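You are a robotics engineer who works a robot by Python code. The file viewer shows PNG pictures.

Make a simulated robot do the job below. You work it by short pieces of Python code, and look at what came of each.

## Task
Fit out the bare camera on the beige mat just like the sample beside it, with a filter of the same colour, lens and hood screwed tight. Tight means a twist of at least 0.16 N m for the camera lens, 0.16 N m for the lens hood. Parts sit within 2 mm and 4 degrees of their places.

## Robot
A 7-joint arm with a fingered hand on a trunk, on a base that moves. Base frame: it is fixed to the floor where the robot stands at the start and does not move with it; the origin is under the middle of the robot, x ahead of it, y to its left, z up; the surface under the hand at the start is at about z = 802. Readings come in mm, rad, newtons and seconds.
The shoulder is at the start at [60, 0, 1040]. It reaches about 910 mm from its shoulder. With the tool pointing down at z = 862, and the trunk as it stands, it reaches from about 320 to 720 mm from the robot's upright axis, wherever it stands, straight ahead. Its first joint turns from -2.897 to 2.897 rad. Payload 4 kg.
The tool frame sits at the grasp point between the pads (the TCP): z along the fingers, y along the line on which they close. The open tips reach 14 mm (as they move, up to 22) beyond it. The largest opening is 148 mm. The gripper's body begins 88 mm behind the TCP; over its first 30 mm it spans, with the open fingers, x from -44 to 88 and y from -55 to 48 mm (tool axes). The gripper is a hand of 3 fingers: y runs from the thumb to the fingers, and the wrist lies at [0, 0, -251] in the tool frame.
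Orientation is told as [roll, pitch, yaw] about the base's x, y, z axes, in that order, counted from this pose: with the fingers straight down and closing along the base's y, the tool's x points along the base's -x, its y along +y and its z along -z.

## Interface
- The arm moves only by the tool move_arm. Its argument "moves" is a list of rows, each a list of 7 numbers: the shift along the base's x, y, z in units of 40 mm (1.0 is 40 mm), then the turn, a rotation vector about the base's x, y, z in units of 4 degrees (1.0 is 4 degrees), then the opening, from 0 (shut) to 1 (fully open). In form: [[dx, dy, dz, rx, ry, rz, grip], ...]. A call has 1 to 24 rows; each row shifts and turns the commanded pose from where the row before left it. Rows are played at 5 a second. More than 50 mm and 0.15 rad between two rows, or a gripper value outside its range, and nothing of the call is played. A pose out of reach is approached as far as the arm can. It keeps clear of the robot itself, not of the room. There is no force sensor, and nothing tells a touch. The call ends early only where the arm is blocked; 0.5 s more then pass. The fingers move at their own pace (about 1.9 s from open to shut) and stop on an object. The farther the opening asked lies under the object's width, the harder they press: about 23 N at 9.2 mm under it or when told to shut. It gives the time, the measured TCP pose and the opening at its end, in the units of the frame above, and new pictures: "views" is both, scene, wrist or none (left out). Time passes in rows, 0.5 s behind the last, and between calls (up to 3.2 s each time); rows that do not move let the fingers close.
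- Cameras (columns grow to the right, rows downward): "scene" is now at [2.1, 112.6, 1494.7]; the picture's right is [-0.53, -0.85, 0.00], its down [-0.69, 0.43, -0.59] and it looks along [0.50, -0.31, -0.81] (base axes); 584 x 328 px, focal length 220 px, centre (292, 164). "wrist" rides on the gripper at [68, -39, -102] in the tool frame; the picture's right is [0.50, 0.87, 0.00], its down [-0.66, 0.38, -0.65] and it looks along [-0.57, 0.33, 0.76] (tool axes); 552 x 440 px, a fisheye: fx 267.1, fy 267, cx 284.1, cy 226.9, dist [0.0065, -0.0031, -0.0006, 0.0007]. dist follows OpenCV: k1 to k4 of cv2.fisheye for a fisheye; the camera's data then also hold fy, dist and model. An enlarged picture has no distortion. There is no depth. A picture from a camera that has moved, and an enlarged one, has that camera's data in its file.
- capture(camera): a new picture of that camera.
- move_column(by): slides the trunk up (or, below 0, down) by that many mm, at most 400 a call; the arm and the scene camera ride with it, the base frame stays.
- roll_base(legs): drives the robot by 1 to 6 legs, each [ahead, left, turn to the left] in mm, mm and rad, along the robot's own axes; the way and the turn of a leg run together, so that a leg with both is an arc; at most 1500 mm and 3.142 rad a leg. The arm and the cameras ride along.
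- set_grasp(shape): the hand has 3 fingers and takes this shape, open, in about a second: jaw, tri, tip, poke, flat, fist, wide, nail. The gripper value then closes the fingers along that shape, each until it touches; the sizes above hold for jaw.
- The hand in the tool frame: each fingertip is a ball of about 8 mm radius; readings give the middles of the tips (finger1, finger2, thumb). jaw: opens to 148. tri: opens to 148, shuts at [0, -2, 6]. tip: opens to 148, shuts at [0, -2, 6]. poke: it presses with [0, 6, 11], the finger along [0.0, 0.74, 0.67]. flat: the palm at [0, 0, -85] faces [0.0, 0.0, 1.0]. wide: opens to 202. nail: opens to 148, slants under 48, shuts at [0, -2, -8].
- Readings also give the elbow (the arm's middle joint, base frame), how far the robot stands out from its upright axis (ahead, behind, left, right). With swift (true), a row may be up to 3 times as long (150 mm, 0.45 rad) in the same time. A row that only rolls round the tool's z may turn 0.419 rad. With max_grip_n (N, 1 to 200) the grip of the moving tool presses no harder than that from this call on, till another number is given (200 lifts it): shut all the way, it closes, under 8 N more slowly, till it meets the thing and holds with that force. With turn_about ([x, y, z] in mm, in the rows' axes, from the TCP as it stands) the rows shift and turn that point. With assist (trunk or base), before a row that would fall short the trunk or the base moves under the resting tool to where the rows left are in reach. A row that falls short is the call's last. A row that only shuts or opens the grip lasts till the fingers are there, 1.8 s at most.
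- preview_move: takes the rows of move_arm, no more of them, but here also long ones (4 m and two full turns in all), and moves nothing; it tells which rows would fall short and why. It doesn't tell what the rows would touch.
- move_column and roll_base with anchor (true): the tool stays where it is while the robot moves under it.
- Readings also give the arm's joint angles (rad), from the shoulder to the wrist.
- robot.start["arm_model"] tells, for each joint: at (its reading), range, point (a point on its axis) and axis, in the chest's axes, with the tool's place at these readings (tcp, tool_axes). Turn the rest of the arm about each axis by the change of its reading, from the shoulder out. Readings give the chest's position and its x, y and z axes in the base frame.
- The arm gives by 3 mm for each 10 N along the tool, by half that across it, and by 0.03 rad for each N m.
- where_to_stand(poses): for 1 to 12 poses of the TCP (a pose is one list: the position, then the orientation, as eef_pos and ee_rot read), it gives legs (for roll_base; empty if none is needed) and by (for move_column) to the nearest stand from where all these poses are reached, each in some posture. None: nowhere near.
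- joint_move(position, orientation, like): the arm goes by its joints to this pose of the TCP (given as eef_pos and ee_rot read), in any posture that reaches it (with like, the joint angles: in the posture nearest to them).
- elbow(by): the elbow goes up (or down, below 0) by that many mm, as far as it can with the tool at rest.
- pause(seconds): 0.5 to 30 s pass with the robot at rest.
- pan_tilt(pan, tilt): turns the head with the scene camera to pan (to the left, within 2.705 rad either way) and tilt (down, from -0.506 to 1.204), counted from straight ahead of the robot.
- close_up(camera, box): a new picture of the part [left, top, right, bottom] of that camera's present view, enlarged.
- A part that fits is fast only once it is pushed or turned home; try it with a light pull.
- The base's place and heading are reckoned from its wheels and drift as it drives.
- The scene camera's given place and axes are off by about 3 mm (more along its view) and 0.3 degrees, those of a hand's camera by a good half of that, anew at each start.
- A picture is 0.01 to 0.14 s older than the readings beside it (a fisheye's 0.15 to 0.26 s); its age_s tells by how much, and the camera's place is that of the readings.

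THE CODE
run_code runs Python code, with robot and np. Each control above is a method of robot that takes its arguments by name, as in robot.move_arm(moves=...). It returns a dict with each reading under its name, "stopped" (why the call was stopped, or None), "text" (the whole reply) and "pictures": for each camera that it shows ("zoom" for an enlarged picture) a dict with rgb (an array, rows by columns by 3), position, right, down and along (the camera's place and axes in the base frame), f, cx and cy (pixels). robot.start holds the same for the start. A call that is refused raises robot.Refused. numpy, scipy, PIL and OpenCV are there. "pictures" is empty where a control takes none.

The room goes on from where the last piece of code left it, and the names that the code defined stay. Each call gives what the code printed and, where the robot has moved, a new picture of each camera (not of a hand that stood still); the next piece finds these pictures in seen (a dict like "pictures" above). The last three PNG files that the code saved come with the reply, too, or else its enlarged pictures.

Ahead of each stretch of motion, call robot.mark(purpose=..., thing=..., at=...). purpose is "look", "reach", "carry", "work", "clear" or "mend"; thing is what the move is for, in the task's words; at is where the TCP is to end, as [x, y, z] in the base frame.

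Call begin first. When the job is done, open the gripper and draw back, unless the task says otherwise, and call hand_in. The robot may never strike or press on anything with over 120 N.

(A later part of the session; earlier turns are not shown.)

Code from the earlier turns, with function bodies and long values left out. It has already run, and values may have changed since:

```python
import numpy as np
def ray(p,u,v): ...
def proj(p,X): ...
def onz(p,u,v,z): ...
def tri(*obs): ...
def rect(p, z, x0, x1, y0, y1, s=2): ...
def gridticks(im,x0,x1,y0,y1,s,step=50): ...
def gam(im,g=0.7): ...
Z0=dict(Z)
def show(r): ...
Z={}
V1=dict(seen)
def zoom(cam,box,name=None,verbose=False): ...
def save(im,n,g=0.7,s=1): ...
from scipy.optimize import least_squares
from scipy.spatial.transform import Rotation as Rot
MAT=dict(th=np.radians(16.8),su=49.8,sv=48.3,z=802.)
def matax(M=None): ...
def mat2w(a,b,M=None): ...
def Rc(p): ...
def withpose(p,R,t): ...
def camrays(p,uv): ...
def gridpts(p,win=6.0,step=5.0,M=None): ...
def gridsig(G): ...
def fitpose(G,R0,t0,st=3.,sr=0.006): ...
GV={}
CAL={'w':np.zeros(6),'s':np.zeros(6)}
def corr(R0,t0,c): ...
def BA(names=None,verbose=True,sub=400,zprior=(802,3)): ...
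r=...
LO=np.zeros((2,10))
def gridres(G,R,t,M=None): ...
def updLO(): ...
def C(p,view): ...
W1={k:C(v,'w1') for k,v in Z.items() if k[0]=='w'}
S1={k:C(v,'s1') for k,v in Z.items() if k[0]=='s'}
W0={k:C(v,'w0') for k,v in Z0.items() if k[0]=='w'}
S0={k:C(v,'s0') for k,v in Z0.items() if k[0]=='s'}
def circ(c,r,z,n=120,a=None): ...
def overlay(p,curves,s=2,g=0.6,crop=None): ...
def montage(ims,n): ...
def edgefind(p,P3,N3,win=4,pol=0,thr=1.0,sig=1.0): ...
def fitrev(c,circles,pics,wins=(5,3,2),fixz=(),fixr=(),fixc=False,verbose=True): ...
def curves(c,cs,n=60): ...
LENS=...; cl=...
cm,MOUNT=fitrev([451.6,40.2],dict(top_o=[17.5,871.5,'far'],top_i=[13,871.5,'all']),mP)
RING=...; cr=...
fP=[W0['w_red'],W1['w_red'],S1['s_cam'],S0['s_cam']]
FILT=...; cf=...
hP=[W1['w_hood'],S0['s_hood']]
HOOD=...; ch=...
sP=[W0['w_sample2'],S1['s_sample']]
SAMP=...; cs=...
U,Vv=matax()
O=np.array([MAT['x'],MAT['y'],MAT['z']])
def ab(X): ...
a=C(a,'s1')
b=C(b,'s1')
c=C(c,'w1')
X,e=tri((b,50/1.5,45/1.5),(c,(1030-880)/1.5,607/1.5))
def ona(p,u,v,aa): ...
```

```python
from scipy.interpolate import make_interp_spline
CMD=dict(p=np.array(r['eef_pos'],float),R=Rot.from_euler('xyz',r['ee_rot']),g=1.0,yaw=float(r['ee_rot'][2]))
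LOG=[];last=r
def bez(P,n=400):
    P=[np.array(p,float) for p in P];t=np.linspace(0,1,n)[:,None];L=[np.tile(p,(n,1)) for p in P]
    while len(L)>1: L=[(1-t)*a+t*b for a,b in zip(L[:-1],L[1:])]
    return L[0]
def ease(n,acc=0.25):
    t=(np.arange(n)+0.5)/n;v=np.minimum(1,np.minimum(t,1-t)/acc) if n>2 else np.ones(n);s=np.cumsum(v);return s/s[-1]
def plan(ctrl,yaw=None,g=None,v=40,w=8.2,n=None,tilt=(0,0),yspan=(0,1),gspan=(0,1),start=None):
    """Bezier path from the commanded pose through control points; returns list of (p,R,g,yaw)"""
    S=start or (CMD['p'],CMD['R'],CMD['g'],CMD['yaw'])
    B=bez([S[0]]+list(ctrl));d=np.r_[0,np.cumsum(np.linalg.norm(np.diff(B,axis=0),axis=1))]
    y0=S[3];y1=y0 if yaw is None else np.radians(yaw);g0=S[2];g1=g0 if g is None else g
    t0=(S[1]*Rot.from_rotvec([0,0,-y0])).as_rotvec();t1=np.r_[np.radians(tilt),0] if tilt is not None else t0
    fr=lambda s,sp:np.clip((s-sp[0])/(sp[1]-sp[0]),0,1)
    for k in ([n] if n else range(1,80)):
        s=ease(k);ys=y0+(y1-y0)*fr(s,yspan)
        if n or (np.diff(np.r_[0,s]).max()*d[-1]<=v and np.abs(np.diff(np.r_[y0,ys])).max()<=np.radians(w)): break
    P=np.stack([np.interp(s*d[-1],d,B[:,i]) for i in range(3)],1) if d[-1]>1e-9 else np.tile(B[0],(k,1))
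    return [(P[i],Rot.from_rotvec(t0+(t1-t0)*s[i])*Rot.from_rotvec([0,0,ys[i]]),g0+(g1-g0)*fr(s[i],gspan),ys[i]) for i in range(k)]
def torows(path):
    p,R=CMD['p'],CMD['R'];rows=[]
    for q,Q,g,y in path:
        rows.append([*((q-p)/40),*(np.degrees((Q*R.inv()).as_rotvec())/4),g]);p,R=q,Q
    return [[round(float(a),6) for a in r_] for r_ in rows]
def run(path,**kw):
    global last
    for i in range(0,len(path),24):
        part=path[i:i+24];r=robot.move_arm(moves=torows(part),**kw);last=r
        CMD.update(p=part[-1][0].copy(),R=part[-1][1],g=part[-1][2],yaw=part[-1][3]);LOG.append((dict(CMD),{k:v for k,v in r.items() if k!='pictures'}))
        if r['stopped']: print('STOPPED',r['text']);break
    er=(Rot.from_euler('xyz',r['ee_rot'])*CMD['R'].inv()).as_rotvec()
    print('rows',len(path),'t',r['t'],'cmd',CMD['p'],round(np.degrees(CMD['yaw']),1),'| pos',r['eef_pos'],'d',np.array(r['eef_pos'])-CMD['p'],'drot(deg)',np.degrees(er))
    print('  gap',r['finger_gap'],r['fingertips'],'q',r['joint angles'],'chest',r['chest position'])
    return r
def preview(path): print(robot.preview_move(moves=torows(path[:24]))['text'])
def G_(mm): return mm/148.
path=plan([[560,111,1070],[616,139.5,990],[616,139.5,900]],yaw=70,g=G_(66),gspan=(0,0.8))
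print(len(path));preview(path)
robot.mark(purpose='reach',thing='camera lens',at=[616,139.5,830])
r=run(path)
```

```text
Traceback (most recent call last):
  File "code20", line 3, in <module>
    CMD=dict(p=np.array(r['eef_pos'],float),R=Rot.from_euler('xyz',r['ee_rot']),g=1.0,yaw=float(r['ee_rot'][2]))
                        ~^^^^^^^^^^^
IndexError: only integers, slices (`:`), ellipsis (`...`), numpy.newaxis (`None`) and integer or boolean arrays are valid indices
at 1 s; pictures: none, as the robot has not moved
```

```python
CMD=dict(p=np.array([392.2,23.9,1112.4]),R=Rot.from_euler('xyz',[0,0,-0.002]),g=1.0,yaw=-0.002)
LOG=[];last=None
def bez(P,n=400):
    P=[np.array(p,float) for p in P];t=np.linspace(0,1,n)[:,None];L=[np.tile(p,(n,1)) for p in P]
    while len(L)>1: L=[(1-t)*a+t*b for a,b in zip(L[:-1],L[1:])]
    return L[0]
def ease(n,acc=0.25):
    t=(np.arange(n)+0.5)/n;v=np.minimum(1,np.minimum(t,1-t)/acc) if n>2 else np.ones(n);s=np.cumsum(v);return s/s[-1]
def plan(ctrl,yaw=None,g=None,v=40,w=8.2,n=None,tilt=None,yspan=(0,1),gspan=(0,1),start=None):
    """Bezier path from the commanded pose through control points; returns list of (p,R,g,yaw)"""
    S=start or (CMD['p'],CMD['R'],CMD['g'],CMD['yaw'])
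    B=bez([S[0]]+list(ctrl));d=np.r_[0,np.cumsum(np.linalg.norm(np.diff(B,axis=0),axis=1))]
    y0=S[3];y1=y0 if yaw is None else np.radians(yaw);g0=S[2];g1=g0 if g is None else g
    t0=(S[1]*Rot.from_rotvec([0,0,-y0])).as_rotvec();t1=np.r_[np.radians(tilt),0] if tilt is not None else t0
    fr=lambda s,sp:np.clip((s-sp[0])/(sp[1]-sp[0]),0,1)
    for k in ([n] if n else range(1,80)):
        s=ease(k);ys=y0+(y1-y0)*fr(s,yspan)
        if n or (np.diff(np.r_[0,s]).max()*d[-1]<=v and np.abs(np.diff(np.r_[y0,ys])).max()<=np.radians(w)): break
    P=np.stack([np.interp(s*d[-1],d,B[:,i]) for i in range(3)],1) if d[-1]>1e-6 else np.tile(B[0],(k,1))
    return [(P[i],Rot.from_rotvec(t0+(t1-t0)*s[i])*Rot.from_rotvec([0,0,ys[i]]),g0+(g1-g0)*fr(s[i],gspan),ys[i]) for i in range(k)]
def torows(path):
    p,R=CMD['p'],CMD['R'];rows=[]
    for q,Q,g,y in path:
        rows.append([*((q-p)/40),*(np.degrees((Q*R.inv()).as_rotvec())/4),g]);p,R=q,Q
    return [[round(float(a),6) for a in r_] for r_ in rows]
def run(path,**kw):
    global last
    for i in range(0,len(path),24):
        part=path[i:i+24];r=robot.move_arm(moves=torows(part),**kw);last=r
        CMD.update(p=part[-1][0].copy(),R=part[-1][1],g=part[-1][2],yaw=part[-1][3]);LOG.append((dict(CMD),{k:v for k,v in r.items() if k!='pictures'}))
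        if r['stopped']: print('STOPPED',r['text']);break
    er=(Rot.from_euler('xyz',r['ee_rot'])*CMD['R'].inv()).as_rotvec()
    print('rows',len(path),'t',r['t'],'cmd',CMD['p'],round(np.degrees(CMD['yaw']),1),'| pos',r['eef_pos'],'d',np.array(r['eef_pos'])-CMD['p'],'drot(deg)',np.degrees(er))
    print('  gap',r['finger_gap'],r['fingertips'],'q',r['joint angles'],'chest',r['chest position'])
    return r
def preview(path): print(robot.preview_move(moves=torows(path[:24]))['text'])
def G_(mm): return mm/148.
path=plan([[560,111,1070],[616,139.5,990],[616,139.5,900]],yaw=70,g=G_(66),gspan=(0,0.8))
print(len(path));pv=robot.preview_move(moves=torows(path))['text'];print(pv)
if 'every row is in reach' in pv:
    robot.mark(purpose='reach',thing='camera lens',at=[616,139.5,830])
    run(path)
```

```text
12
every row is in reach
fingertips at the last pose, as now bent (base frame): [[554.0, 87.0, 894.0], [602.0, 220.0, 894.0], [693.0, 112.0, 894.0]]
rows 12 t 4.2 cmd [616.  139.5 900. ] 70.0 | pos [616.9, 140.5, 898.1] d [ 0.9  1.  -1.9] drot(deg) [ 0.005  0.181 -0.042]
  gap 65.5 [[34.6, 20.0, 6.8], [-35.2, 21.0, 5.8], [0.0, -41.2, 5.8]] q [-0.346, 0.787, 0.206, 1.23, -0.155, 1.141, -2.232] chest [47.7, -117.0, 1040.0]
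at 4 s; pictures: scene, wrist
```

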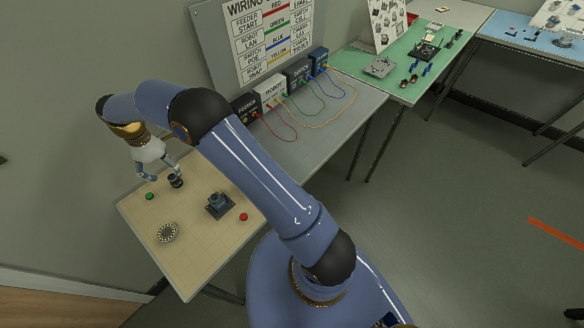

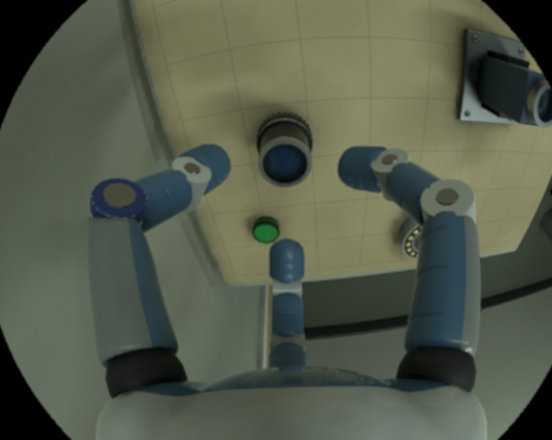

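```python
# extend the grid: lines i=1..9, j=0..10
LO=np.pad(LO,((0,0),(0,1)));NI,NJ=9,10
def updLO():
    G=np.vstack([GV[n]['G'] for n in GV]);r=np.concatenate([gridres(GV[n]['G'],GV[n]['R'],GV[n]['t']) for n in GV])
    for fm in (0,1):
        for k in range(11):
            m=(G[:,3]==fm)&(G[:,4]==k)&(np.abs(r)<0.7)
            if m.sum()>15: LO[fm,k]+=np.median(r[m])
        ks=np.arange(1,10) if fm==0 else np.arange(11);LO[fm,ks]-=np.polyval(np.polyfit(ks,LO[fm,ks],1),ks)
RT0=np.diag([-1.,1,-1])
def toolpose(r): return Rot.from_euler('xyz',r['ee_rot']).as_matrix()@RT0,np.array(r['eef_pos'],float)
TILES=[[60,0,230,170],[200,0,370,170],[340,0,510,170],[110,130,290,310],[280,130,460,310]]
def wview(name,tiles=TILES,extra=(),win=4):
    """register the present wrist view on the mat's grid"""
    full=robot.capture(camera='wrist')['pictures']['wrist']
    ps=[zoom('wrist',b) for b in tiles];ex=[zoom('wrist',b) for b in extra]
    R0,t0=Rc(full),np.array(full['position'],float);R,t=corr(R0,t0,CAL['w'])
    for w in (win,2):
        G=np.vstack([gridpts(withpose(p,R,t),win=w) for p in ps]);G=G[~((G[:,3]==0)&(G[:,4]==0))]
        R,t,x,e=fitpose(G,R,t)
    GV[name]=dict(G=G,R0=R0,t0=t0,R=R,t=t,cam='w',stand=1,read={k:v for k,v in last.items() if k!='pictures'},cmd=dict(CMD),full=full,tiles=ps,extra=ex)
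    Rn,tn=corr(R0,t0,CAL['w'])
    print(name,len(G),'pts res',round(e,3),'vs reading',t-tn,np.degrees(Rot.from_matrix(R@Rn.T).as_rotvec()))
    return [withpose(p,R,t) for p in ex]
def boxat(p,X,h):
    u,v=proj(p,X)[0];return [max(0,u-h),max(0,v-h),min(p['rgb'].shape[1],u+h),min(p['rgb'].shape[0],v+h)]
ex=wview('w2',extra=[[238,103,332,197],[445,20,551,140],[150,110,420,300]])
BA();updLO()
sz=zoom('scene',[85,80,215,205]);save(sz,'a',0.7,2);save(ex[0],'b',0.6,1.5);save(ex[2],'c',0.7,1.5)
```

```text
w2 619 pts res 0.031 vs reading [-1.196  3.096  1.689] [ 0.057  0.035 -0.094]
w1 1187 noise [ 0.065 -0.242  0.16 ] [0.001 0.094 0.039] res 0.093
s1 980 noise [-0.099  0.012  0.009] [ 0.009 -0.005  0.003] res 0.018
w0 1533 noise [-0.137  0.027 -0.492] [-0.001 -0.028  0.016] res 0.057
s0 1151 noise [ 0.111 -0.009  0.046] [ 0.014  0.005 -0.015] res 0.023
w2 619 noise [0.062 0.211 0.326] [ 0.041  0.025 -0.063] res 0.03
{'x': 342.947, 'y': -220.8372, 'z': 800.3485, 'th': 0.2911, 'su': 49.7459, 'sv': 47.9979} [1.19  1.166 1.567 0.002 0.117 0.113]
w [-2.849  0.192  0.257] [0.08  0.212 0.247] sd [0.788 1.064 1.203]
s [-0.319 -1.431 -3.862] [-0.232 -0.174  0.391] base [-0.932  0.634  0.001]
at 4 s; pictures: a.png, b.png, c.png
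```

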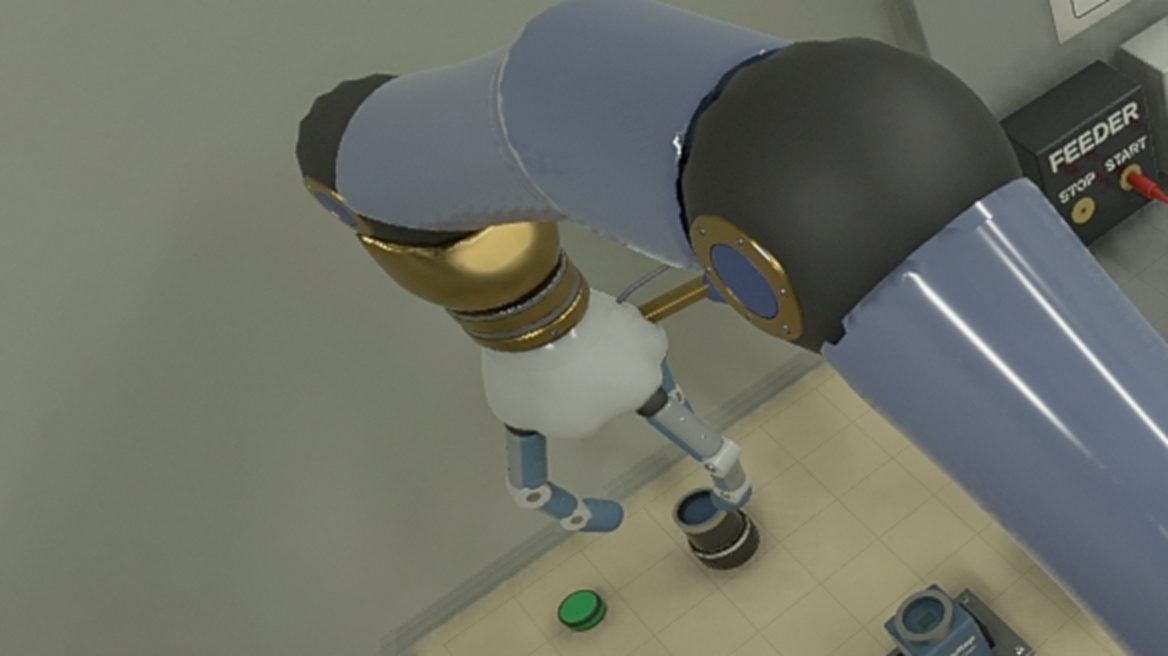

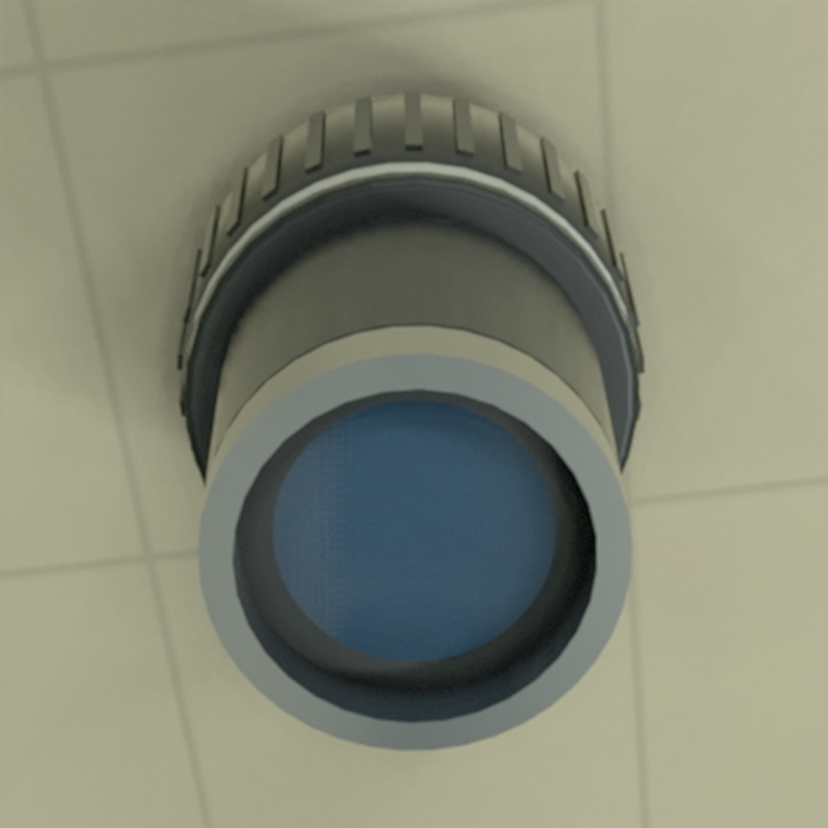

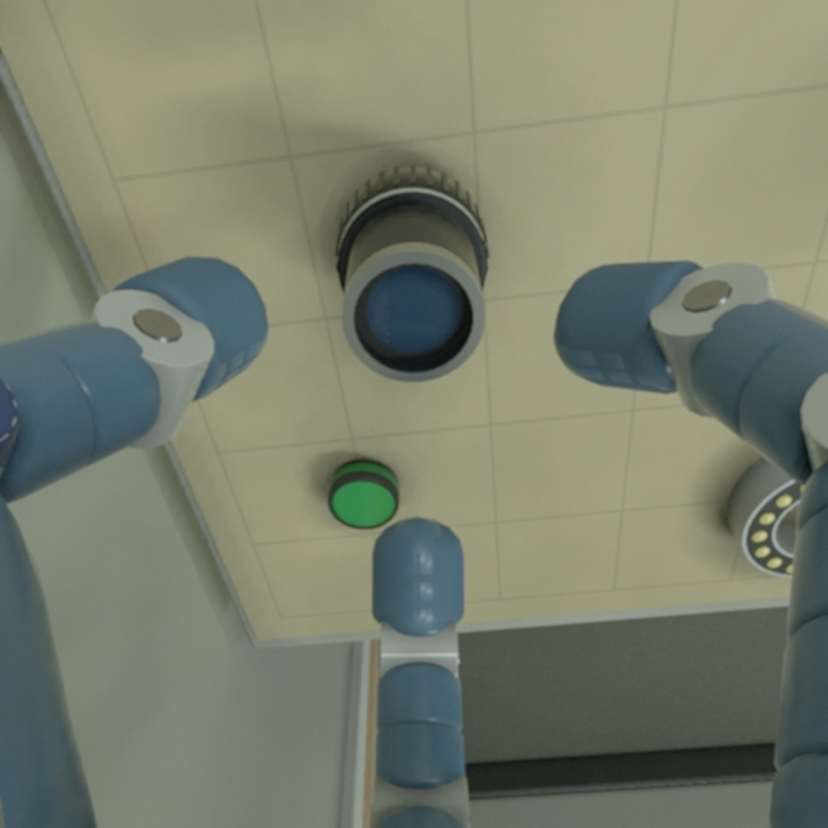

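```python
def refit():
    global cl,LENS,cm,MOUNT,cr,RING,cf,FILT,ch,HOOD,O,U,Vv,MATF
    U,Vv=matax();O=np.array([MAT['x'],MAT['y'],MAT['z']])
    old=MATF;k=MAT['su']/old['su'];Uo,Vo=matax(old);Oo=np.array([old['x'],old['y'],old['z']])
    def mv(c,cs):
        d=np.r_[c,0]-Oo;c2=(O+U*(d@Uo)*k+Vv*(d@Vo)*MAT['sv']/old['sv'])[:2]
        return c2,{n:[round(v[0]*k,2),round(MAT['z']+(v[1]-old['z'])*k,2),*v[2:]] for n,v in cs.items()}
    cl,LENS=mv(cl,LENS);cm,MOUNT=mv(cm,MOUNT);cr,RING=mv(cr,RING);cf,FILT=mv(cf,FILT);ch,HOOD=mv(ch,HOOD);MATF=dict(MAT)
MATF={'x': 341.5186, 'y': -217.737, 'z': 802.5455, 'th': 0.2925, 'su': 49.4623, 'sv': 47.7236}
refit();print(cl,cm,MOUNT)
e2=[C(p,'w2') for p in GV['w2']['extra']]
LENS.pop('white');LENS['bot'][0]=19.8
cl,LENS=fitrev(cl,LENS,[C(Z0['w_lens2'],'w0'),C(Z0['s_lens2'],'s0'),C(Z['w_lens'],'w1'),e2[0]],wins=(6,3,2))
cm,MOUNT=fitrev(cm,MOUNT,[C(Z0['w_cam'],'w0'),C(Z['w_cam'],'w1'),C(Z['s_cam'],'s1'),C(Z0['s_cam'],'s0')],wins=(3,2))
RCT=np.array([[0.5,0.866,0],[-0.655,0.378,-0.654],[-0.566,0.327,0.756]]).T
def camtool():
    """nominal camera pose in the tool frame from the readings"""
    ts=[];Rs=[]
    for n,v in GV.items():
        if 'read' in v:
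            Rt,pt=toolpose(v['read']);ts.append(Rt.T@(v['t0']-pt));Rs.append(Rt.T@v['R0'])
    return np.array(ts),Rs
ts,Rs=camtool();print(ts,Rs[0])
for rd,pp in ((robot.start,robot.start['pictures']['wrist']),(dict(eef_pos=[392.2,23.9,1112.4],ee_rot=[0,0,-0.002]),V1['wrist'])):
    Rt,pt=toolpose(rd);print(Rt.T@(pp['position']-pt),(Rt.T@Rc(pp)).T.ravel())
Rn=Rs[0];tn=np.array([67.7,-39.1,-102.]);Rk,tk=corr(Rn,tn,CAL['w'])
def sphere(c,rad,eye,n=40):
    d=c-eye;L=np.linalg.norm(d);d/=L;a=np.cross(d,[0.3,0.2,1]);a/=np.linalg.norm(a);b=np.cross(d,a);t=np.linspace(0,2*np.pi,n,endpoint=False)[:,None]
    return c-d*rad**2/L+rad*np.sqrt(1-rad**2/L**2)*(a*np.cos(t)+b*np.sin(t))
q=withpose(e2[2],Rk,tk)
montage([overlay(q,[sphere(np.array(t),8,tk) for t in last['fingertips']]+[np.array([[0,0,z] for z in range(-20,100,3)])],s=2)],'a')
montage([overlay(e2[0],curves(cl,LENS),s=1.5),overlay(e2[1],curves(cm,MOUNT),s=1.5)],'b')
```

```text
[619.566 138.03 ] [455.033  38.466] {'top_o': [np.float64(17.07), np.float64(869.49), 'far'], 'top_i': [np.float64(12.8), np.float64(869.51), 'all']}
centre [619.554 138.045] {'top_o': [16.58, 854.23], 'top_i': [13.84, 854.31], 'band': [16.48, 849.08], 'bot': [19.47, 804.6]} med px 0.2 n 753
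centre [455.04   38.465] {'top_o': [17.07, 869.48], 'top_i': [12.8, 869.51]} med px 0.13 n 511
[[  68.717  -40.37  -102.853]] [[ 0.499 -0.655 -0.567]
 [ 0.866  0.378  0.326]
 [ 0.001 -0.654  0.757]]
[  66.22   -40.133 -103.3  ] [ 0.5    0.866  0.001 -0.655  0.379 -0.654 -0.567  0.326  0.757]
[  66.222  -39.033 -101.7  ] [ 0.502  0.865  0.001 -0.653  0.38  -0.655 -0.567  0.328  0.755]
at 4 s; pictures: a.png, b.png
```

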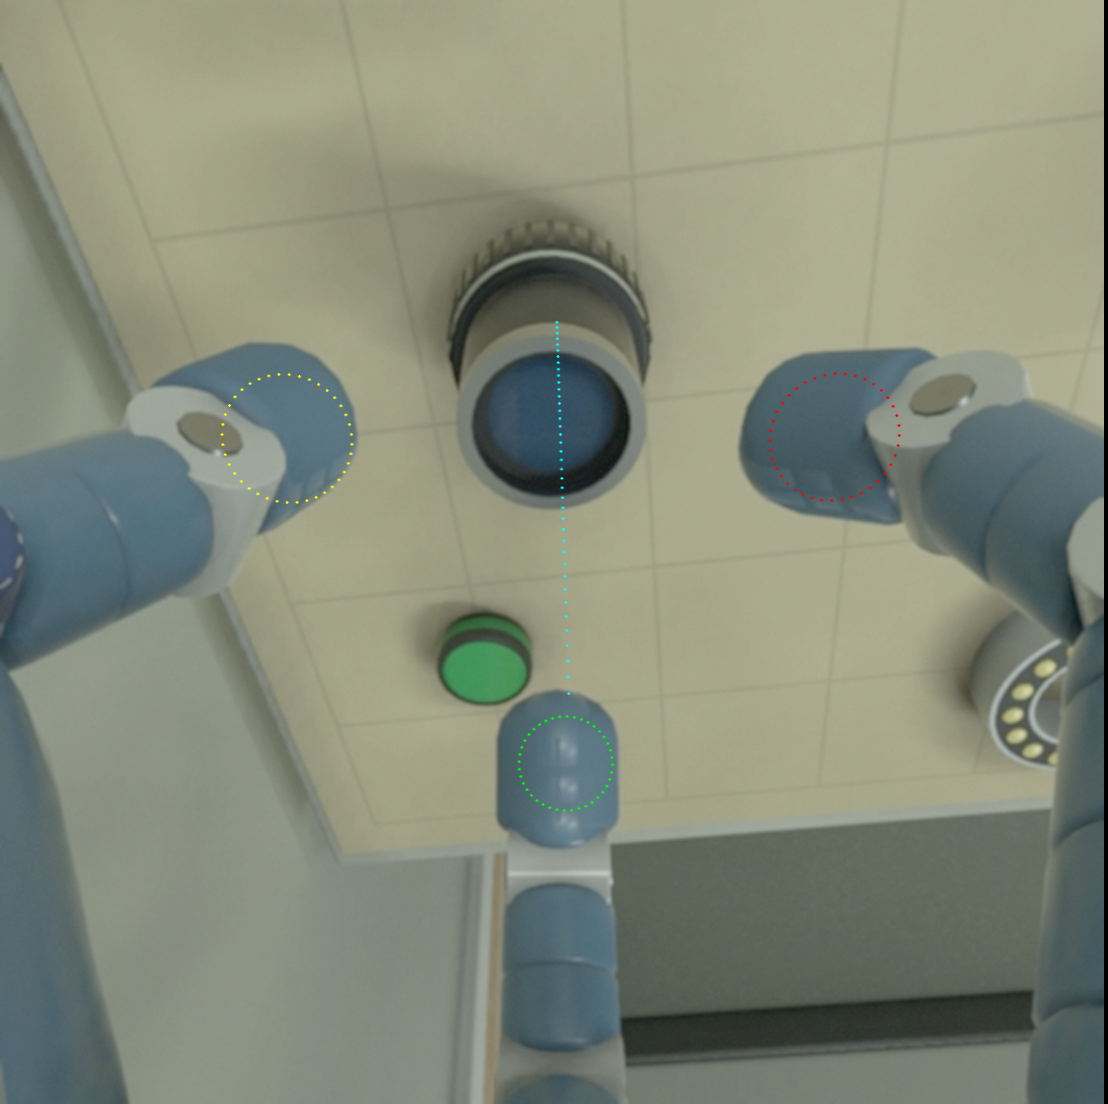

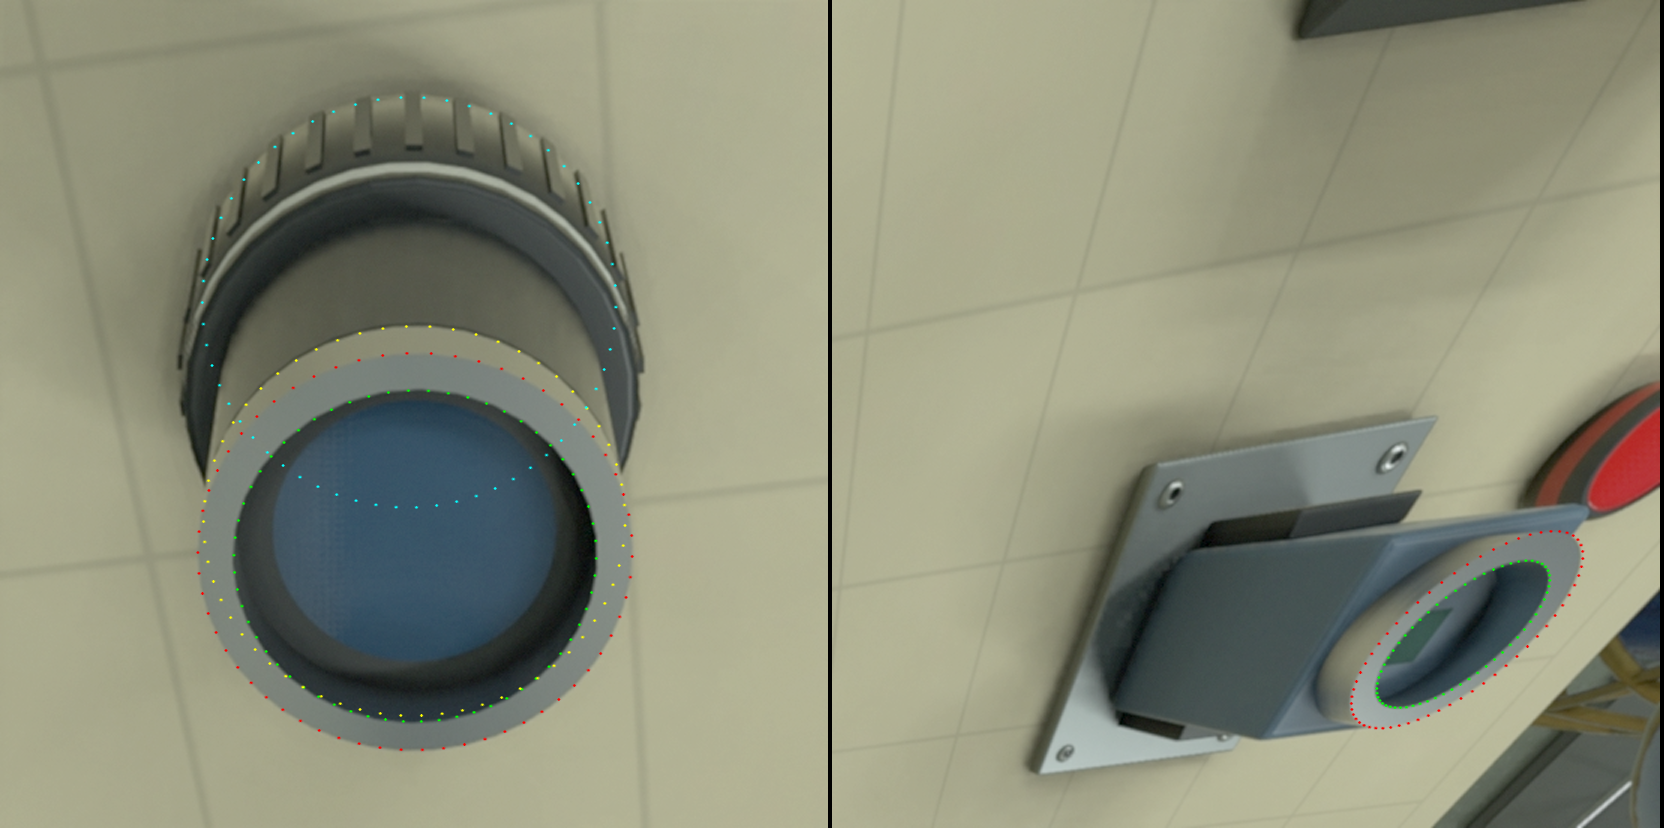

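```python
RN=Rot.from_matrix(np.array([[0.5,-0.6545,-0.567],[0.866,0.378,0.3274],[0,-0.655,0.756]])).as_matrix();TN=np.array([67.7,-39.1,-102.])
GV['w0']['read']=dict(eef_pos=robot.start['eef_pos'],ee_rot=robot.start['ee_rot']);GV['w1']['read']=dict(eef_pos=[392.2,23.9,1112.4],ee_rot=[0,0,-0.002])
def avgread(v):
    if v['cam']=='w' and 'Rg' not in v:
        v['Rg'],v['tg']=v['R0'],v['t0'];Rt,pt=toolpose(v['read'])
        v['t0']=(v['tg']+pt+Rt@TN)/2;v['R0']=Rot.from_matrix([v['Rg'],Rt@RN]).mean().as_matrix()
EXTRA=[lambda cal,M:[(cal['w'][0]+1.3)/0.3]]
def BA(names=None,verbose=True,sub=250,zprior=(802,1.5)):
    names=names or list(GV);rng=np.random.default_rng(0)
    for n in names: avgread(GV[n])
    Gs={n:GV[n]['G'][rng.permutation(len(GV[n]['G']))[:sub]] for n in names}
    keys=['x','y','z','th','su','sv']
    def unpack(x):
        M=dict(zip(keys,x[:6]));cal={'w':x[6:12],'s':x[12:18]};b=x[18:21];P={}
        for i,n in enumerate(names):
            v=GV[n];R,t=corr(v['R0'],v['t0'],cal[v['cam']])
            if v['stand']==0:
                Rz=Rot.from_rotvec([0,0,b[2]]).as_matrix();R=Rz@R;t=Rz@t+[b[0],b[1],0]
            e=x[21+6*i:27+6*i];P[n]=(Rot.from_rotvec(e[3:]).as_matrix()@R,t+e[:3])
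        return M,cal,b,P
    def f(x):
        M,cal,b,P=unpack(x);r=[]
        for n in names:
            e=gridres(Gs[n],*P[n],M)/gridsig(Gs[n]);r.append(np.sign(e)*2*np.sqrt(np.log1p((e/2)**2)))
        r+= [[(M['z']-zprior[0])/zprior[1]],cal['w'][:3]/1.7,cal['w'][3:]/0.003,cal['s'][:3]/np.array([3,3,5]),cal['s'][3:]/0.0052,b/np.array([3,3,0.005])]
        e=x[21:].reshape(-1,6);r+=[(e[:,:3]/0.8).ravel(),(e[:,3:]/0.0015).ravel()]+[fn(cal,M) for fn in EXTRA]
        return np.concatenate(r)
    x0=np.r_[[MAT[k] for k in keys],CAL['w'],CAL['s'],np.zeros(3),np.zeros(6*len(names))]
    for i,n in enumerate(names):
        v=GV[n];R,t=corr(v['R0'],v['t0'],CAL[v['cam']]);x0[21+6*i:24+6*i]=v['t']-t;x0[24+6*i:27+6*i]=Rot.from_matrix(v['R']@R.T).as_rotvec()
    s=least_squares(f,x0,x_scale='jac',max_nfev=25);M,cal,b,P=unpack(s.x);sd=np.sqrt(np.diag(np.linalg.inv(s.jac.T@s.jac)))
    MAT.update(M);CAL.update(cal)
    for i,n in enumerate(names):
        GV[n]['R'],GV[n]['t']=P[n]
        if verbose: print(n,len(GV[n]['G']),'noise',s.x[21+6*i:24+6*i],np.degrees(s.x[24+6*i:27+6*i]),'res',round(np.median(np.abs(gridres(GV[n]['G'],*P[n]))),3))
    print({k:round(float(v),4) for k,v in M.items()},sd[:6]);print('w',cal['w'][:3],np.degrees(cal['w'][3:]),'sd',sd[6:9]);print('s',cal['s'][:3],np.degrees(cal['s'][3:]),'base',b)
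    refit()
BA()
def vistool(name):
    """tool pose as the hand camera sees it over the grid"""
    Rk,tk=corr(RN,TN,CAL['w']);v=GV[name];Rt=v['R']@Rk.T;return Rt,v['t']-Rt@tk
def report(name):
    Rt,pt=vistool(name);c=GV[name]['cmd']
    print(name,'vis TCP',pt,'minus cmd',pt-c['p'],'rot vs cmd',np.degrees((Rot.from_matrix(Rt@RT0.T)*c['R'].inv()).as_rotvec()));return pt-c['p']
report('w2');print('lens',cl,LENS,'mount',cm,MOUNT)
```

```text
w1 1187 noise [ 0.094 -0.378 -0.395] [0.017 0.064 0.078] res 0.096
s1 980 noise [-0.099 -0.111  0.011] [ 0.011 -0.006 -0.009] res 0.019
w0 1533 noise [-0.149 -0.215 -0.286] [-0.008 -0.01   0.025] res 0.057
s0 1151 noise [0.091 0.208 0.078] [ 0.025  0.006 -0.008] res 0.023
w2 619 noise [0.068 0.493 0.78 ] [ 0.012  0.036 -0.111] res 0.028
{'x': 341.6649, 'y': -219.2049, 'z': 801.3539, 'th': 0.2911, 'su': 49.6322, 'sv': 47.8865} [1.109 1.207 1.193 0.002 0.134 0.13 ]
w [-1.347  0.737  0.044] [0.099 0.19  0.204] sd [0.286 0.975 1.194]
s [-1.09  -0.071 -4.114] [-0.228 -0.177  0.38 ] base [-0.825 -0.108  0.001]
w2 vis TCP [617.579 140.286 899.27 ] minus cmd [ 1.579  0.786 -0.73 ] rot vs cmd [-0.021  0.18  -0.181]
lens [617.64 138.85] {'top_o': [np.float64(16.54), np.float64(855.11), 'far'], 'top_i': [np.float64(13.81), np.float64(855.19), 'all'], 'band': [np.float64(16.44), np.float64(849.97), (0, 60), 1], 'bot': [np.float64(19.43), np.float64(805.6), (0, 70), -1]} mount [453.502  39.498] {'top_o': [np.float64(17.03), np.float64(870.33), 'far'], 'top_i': [np.float64(12.77), np.float64(870.36), 'all']}
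at 4 s; pictures: none, as the robot has not moved
```

```python
robot.mark(purpose='reach',thing='camera lens',at=[617.6,138.9,823])
path=plan([[616.3,137.9,880],[616.3,137.9,823.8]],g=G_(54),v=22,tilt=(0,-0.15))
path+=[(path[-1][0],path[-1][1],0.0,path[-1][3])]
run(path,max_grip_n=12)
ex=wview('w3',extra=[[215,170,355,310],[150,110,420,340]])
report('w3');save(ex[0],'a',0.6,1.5);save(ex[1],'b',0.6,1.5)
save(zoom('scene',[130,140,227,205]),'c',0.6,2)
```

```text
rows 6 t 6.9 cmd [616.3 137.9 823.8] 70.0 | pos [617.2, 138.8, 823.1] d [ 0.9  0.9 -0.7] drot(deg) [-0.201  0.101  0.302]
  gap 35.1 [[20.3, 11.8, 4.9], [-21.7, 13.2, 5.5], [0.4, -24.9, 6.2]] q [-0.363, 0.887, 0.171, 1.293, -0.166, 0.974, -2.232] chest [47.2, -117.6, 1040.2]
w3 321 pts res 0.017 vs reading [ 0.13   1.411 -1.167] [ 0.061 -0.122 -0.151]
w3 vis TCP [618.3   139.353 822.27 ] minus cmd [ 2.     1.453 -1.53 ] rot vs cmd [-0.22  -0.131  0.255]
at 7 s; pictures: scene, wrist, a.png, b.png, c.png
```

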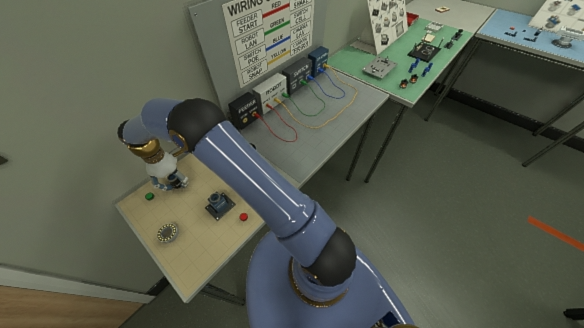

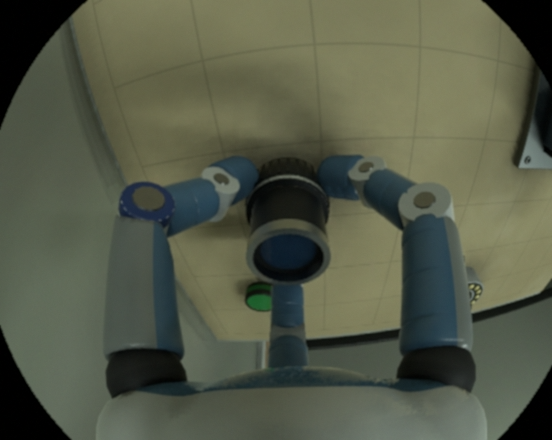

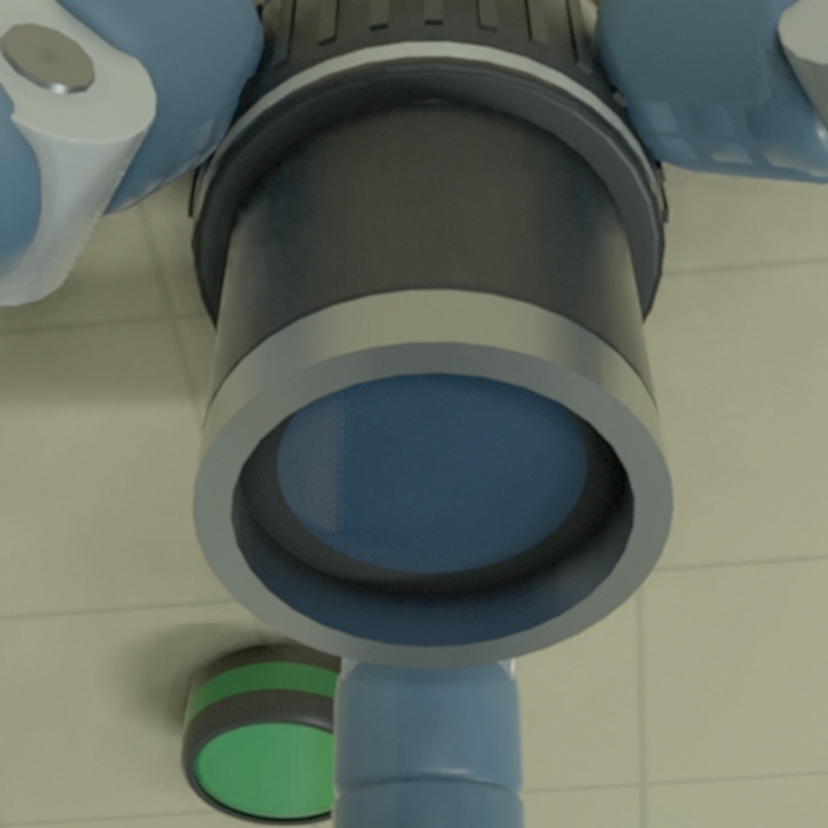

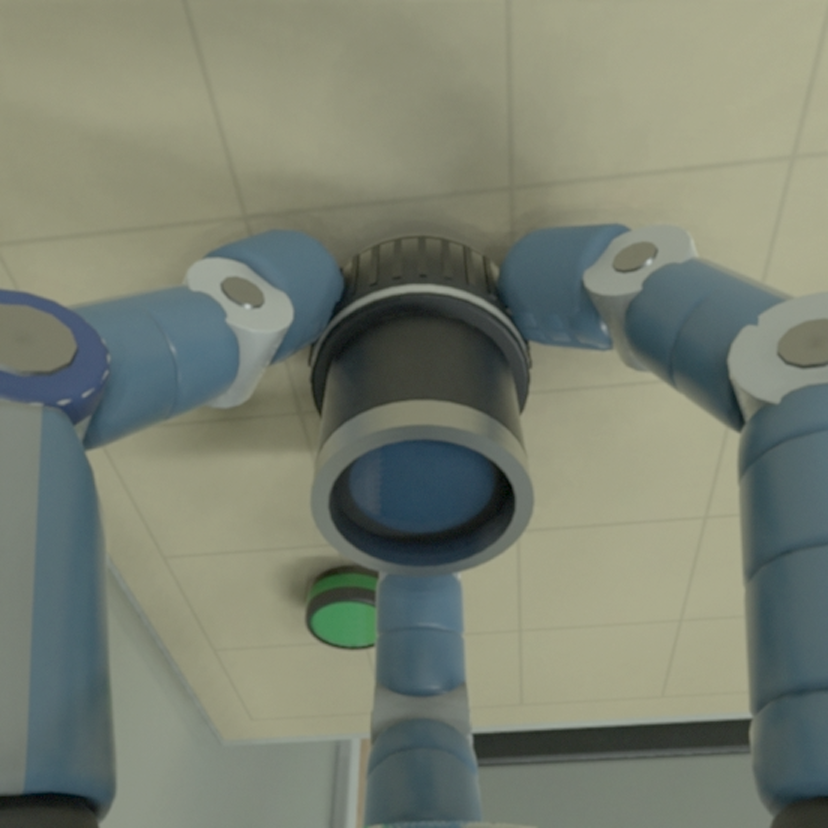

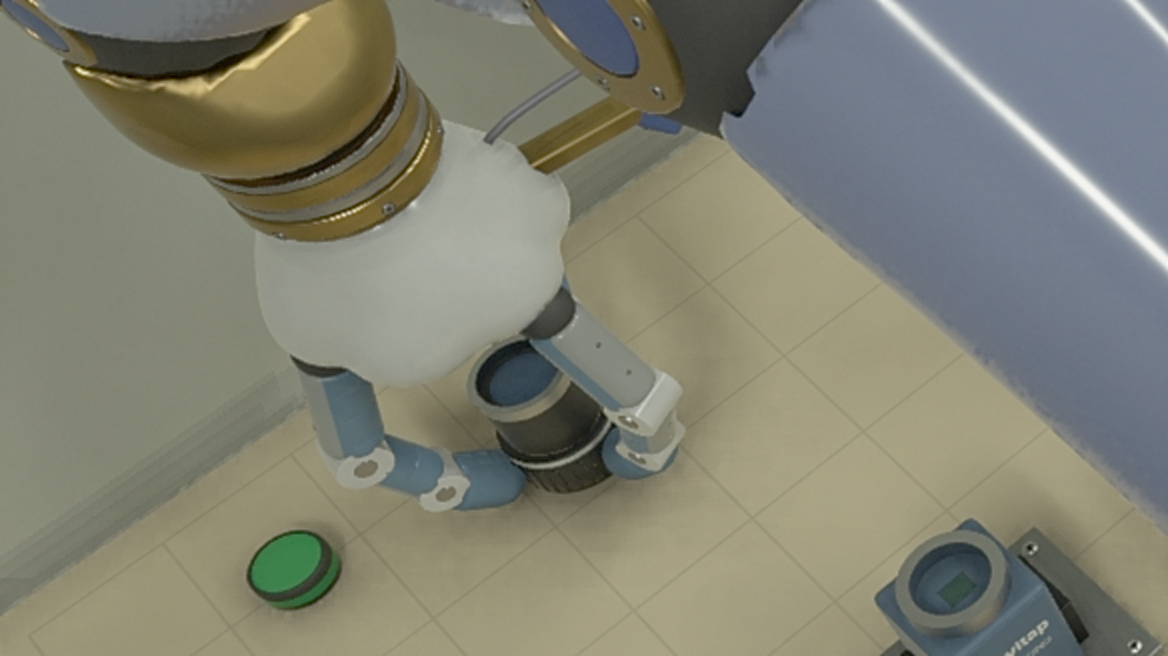

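```python
def rel(cs,z0): return {n:[float(v[0]),float(v[1]-z0),*v[2:]] for n,v in cs.items()}
def circ3(c,Rm,r,h,a): return c+np.stack([r*np.cos(a),r*np.sin(a),np.full(len(a),h)],1)@Rm.T
def fitpart(c0,circles,pics,wins=(10,5,3,2),tilt0=(0,0),stilt=0.05,verbose=True,da=3.):
    """c0: reference point on the axis; circles relative to it. 5-DoF pose."""
    x=np.r_[c0,tilt0].astype(float);xi=x.copy();RM=lambda x:Rot.from_rotvec([x[3],x[4],0]).as_matrix()
    for win in wins:
        obs=[]
        for p in pics:
            a0=np.arctan2(p['position'][1]-x[1],p['position'][0]-x[0])
            for n,v in circles.items():
                sd=v[2];lo,hi={'all':(0,180),'near':(0,75),'far':(105,180)}[sd] if isinstance(sd,str) else sd
                a=np.arange(-178,180,da);a=np.radians(a[(np.abs(a)>=lo)&(np.abs(a)<=hi)])+a0
                E=edgefind(p,circ3(x[:3],RM(x),v[0],v[1],a),circ3(x[:3],RM(x),v[0],v[1],a+0.01),win,v[3] if len(v)>3 else 0)
                if len(E): obs.append((p,v,a[E[:,0].astype(int)],E[:,1:3],E[:,3:5],n))
        w=np.array([.1,.1,.1,1/stilt,1/stilt])
        def f(x): return np.concatenate([((proj(p,circ3(x[:3],RM(x),v[0],v[1],a))-uv)*nm).sum(1) for p,v,a,uv,nm,n in obs]+[(x-xi)*w])
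        s=least_squares(f,x,loss='cauchy',f_scale=0.7,x_scale=[1,1,1,.02,.02]);x=s.x
    if verbose:
        i=0;o={}
        for ob in obs: k=len(ob[2]);o.setdefault(ob[5],[]).append((k,round(float(np.median(s.fun[i:i+k])),2)));i+=k
        print('ref',x[:3],'tilt deg',np.degrees(x[3:]),'med px',round(np.median(np.abs(s.fun)),2),o)
    return x[:3],RM(x)
def curves3(c,Rm,cs,n=72): return [circ3(c,Rm,v[0],v[1],np.linspace(0,2*np.pi,n,endpoint=False)) for v in cs.values()]
BA(verbose=False)
e3=[C(p,'w3') for p in GV['w3']['extra']];e2=[C(p,'w2') for p in GV['w2']['extra']]
zm=MAT['z']
L2=dict(top_o=[16.5,zm+53.8,(70,180)],top_i=[13.8,zm+53.8,'all'],band=[16.45,zm+48.6,(0,65),1],glass=[11.8,zm+48,(100,180)],wh_lo=[19.7,zm+21,(0,45)],wh_hi=[19.7,zm+23,(0,45)])
c2,L2=fitrev(cl,L2,[e2[0],C(Z['w_lens'],'w1'),C(Z0['w_lens2'],'w0'),C(Z0['s_lens2'],'s0')],wins=(6,3,2),fixr=['wh_lo','wh_hi'])
LR=rel(L2,zm);print(LR)
c,Rm=fitpart(np.r_[c2,zm],LR,e3)
montage([overlay(e2[0],curves(c2,L2),s=1.5),overlay(e3[0],curves3(c,Rm,LR),s=1.5)],'a')
report('w3')
Rt,pt=vistool('w3');print('lens base in tool',Rt.T@(c-pt),'axis',Rt.T@Rm[:,2])
```

```text
{'x': 341.8965, 'y': -218.837, 'z': 801.7071, 'th': 0.291, 'su': 49.5487, 'sv': 47.8062} [1.006 1.098 1.146 0.002 0.112 0.108]
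w [-1.366  0.735  0.502] [0.102 0.138 0.199] sd [0.284 0.937 1.103]
s [-1.525 -0.077 -3.122] [-0.228 -0.17   0.389] base [-0.707 -0.386  0.001]
centre [617.433 138.595] {'top_o': [16.5, 855.41], 'top_i': [13.79, 855.46], 'band': [16.4, 850.24], 'glass': [11.03, 850.73], 'wh_lo': [19.7, 824.29], 'wh_hi': [19.7, 824.29]} med px 0.18 n 1060
{'top_o': [16.5, 53.702850112809415, (70, 180)], 'top_i': [13.79, 53.75285011280948, 'all'], 'band': [16.4, 48.532850112809456, (0, 65), 1], 'glass': [11.03, 49.022850112809465, (100, 180)], 'wh_lo': [19.7, 22.58285011280941, (0, 45)], 'wh_hi': [19.7, 22.58285011280941, (0, 45)]}
ref [617.285 138.654 801.7  ] tilt deg [-0.119  0.074] med px 0.16 {'top_o': [(72, 0.01), (71, -0.02)], 'top_i': [(120, 0.15), (120, -0.21)], 'band': [(44, -0.04), (44, -0.04)], 'glass': [(54, -0.39), (54, 0.15)], 'wh_lo': [(30, -0.04), (30, 0.16)], 'wh_hi': [(30, -0.04), (30, 0.16)]}
w3 vis TCP [617.984 138.914 822.77 ] minus cmd [ 1.684  1.014 -1.03 ] rot vs cmd [-0.224 -0.089  0.282]
lens base in tool [ 0.433  0.681 21.068] axis [-0.    -0.006 -1.   ]
at 7 s; pictures: a.png
```

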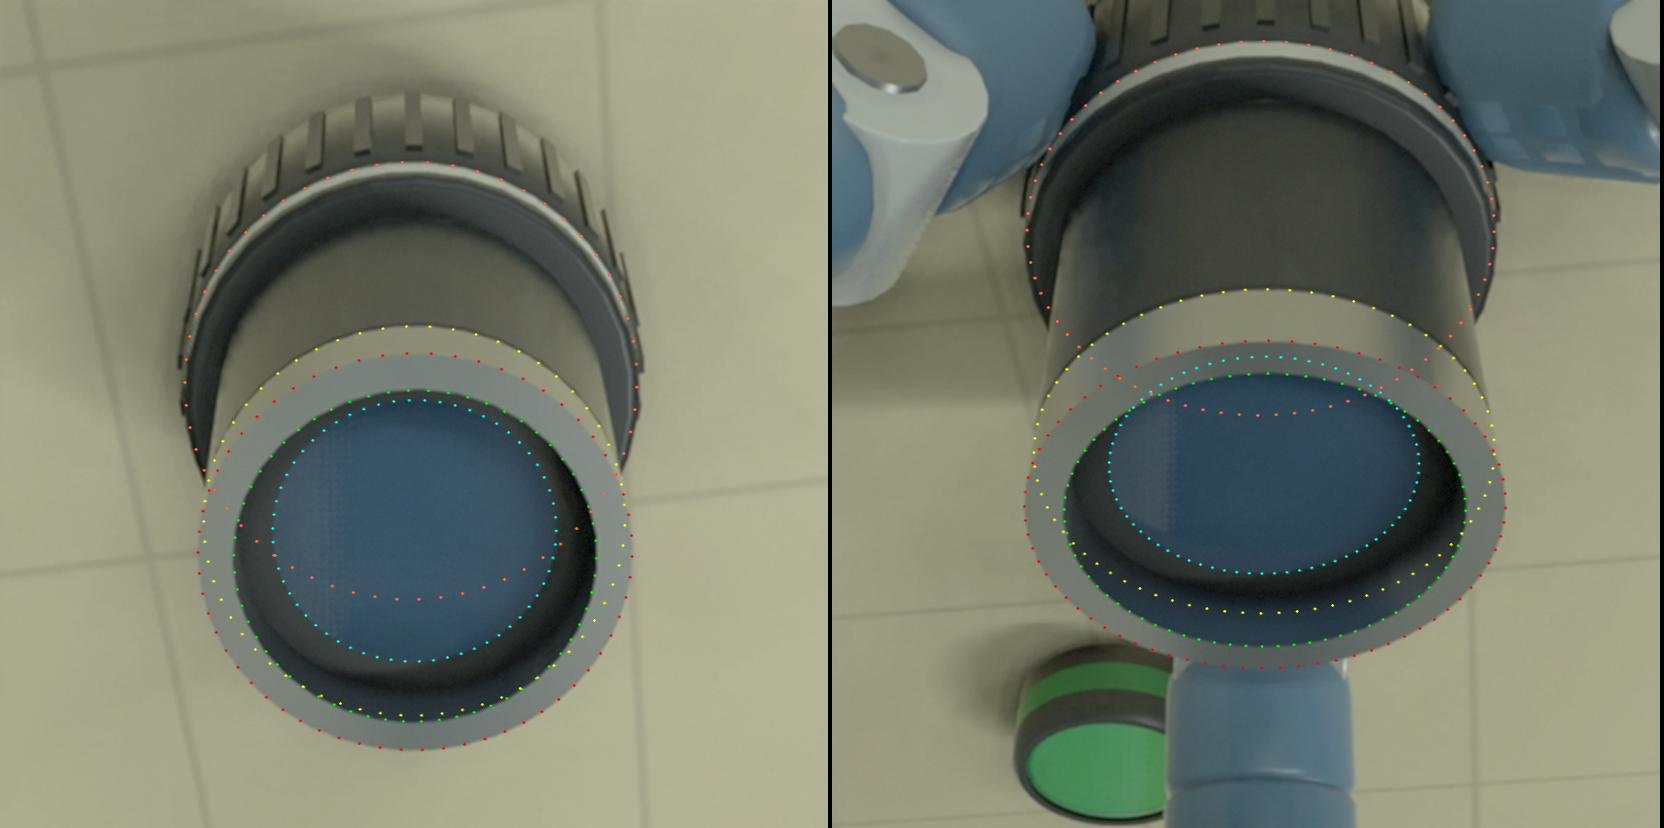

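```python
LR.pop('wh_hi');refit();print(cm,MOUNT)
tg=np.r_[cm-[1.0,0.6],MOUNT['top_i'][1]+8+21.07+0.5]
p0=CMD['p']
path=plan([p0+[0,0,95],p0+[-10,-6,130],tg+[15,9,55],tg+[0,0,40],tg],yaw=105,v=36,yspan=(0.1,0.9),tilt=(0,0))
print(np.array([q[0] for q in path]));pv=robot.preview_move(moves=torows(path))['text'];print(pv)
if 'every row is in reach' in pv:
    robot.mark(purpose='carry',thing='camera lens',at=[float(cm[0]),float(cm[1]),892])
    run(path)
    ex=wview('w4',extra=[[215,170,355,310],[200,90,370,260]])
    report('w4')
    sz=zoom('scene',[190,165,250,220]);save(sz,'c',0.6,2);save(ex[1],'b',0.6,1.5)
```

```text
[453.564  39.424] {'top_o': [np.float64(17.0), np.float64(870.57), 'far'], 'top_i': [np.float64(12.75), np.float64(870.6), 'all']}
[[616.278 137.887 830.209]
 [615.75  137.568 849.424]
 [611.317 134.89  880.973]
 [596.291 125.799 911.135]
 [571.207 110.616 930.278]
 [542.239  93.08  939.793]
 [512.221  74.908 942.653]
 [482.298  56.799 938.916]
 [458.409  42.352 924.301]
 [452.77   38.948 906.573]
 [452.564  38.824 900.17 ]]
every row is in reach
fingertips at the last pose, as now bent (base frame): [[447.0, 16.0, 895.0], [435.0, 57.0, 894.0], [477.0, 46.0, 894.0]]
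rows 11 t 9.6 cmd [452.564  38.824 900.17 ] 105.0 | pos [453.3, 39.1, 899.2] d [ 0.736  0.276 -0.97 ] drot(deg) [-0.251  0.051  0.138]
  gap 35.0 [[20.3, 11.8, 4.9], [-21.7, 13.2, 5.5], [-0.4, -24.2, 4.8]] q [-0.093, 0.291, 0.377, 2.089, -0.155, 0.789, -2.84] chest [47.3, -117.6, 1040.2]
w4 687 pts res 0.029 vs reading [-1.397  0.766  0.438] [ 0.124 -0.107 -0.006]
w4 vis TCP [452.435  39.395 900.929] minus cmd [-0.129  0.571  0.759] rot vs cmd [-0.258 -0.06   0.088]
at 10 s; pictures: scene, wrist, c.png, b.png
```

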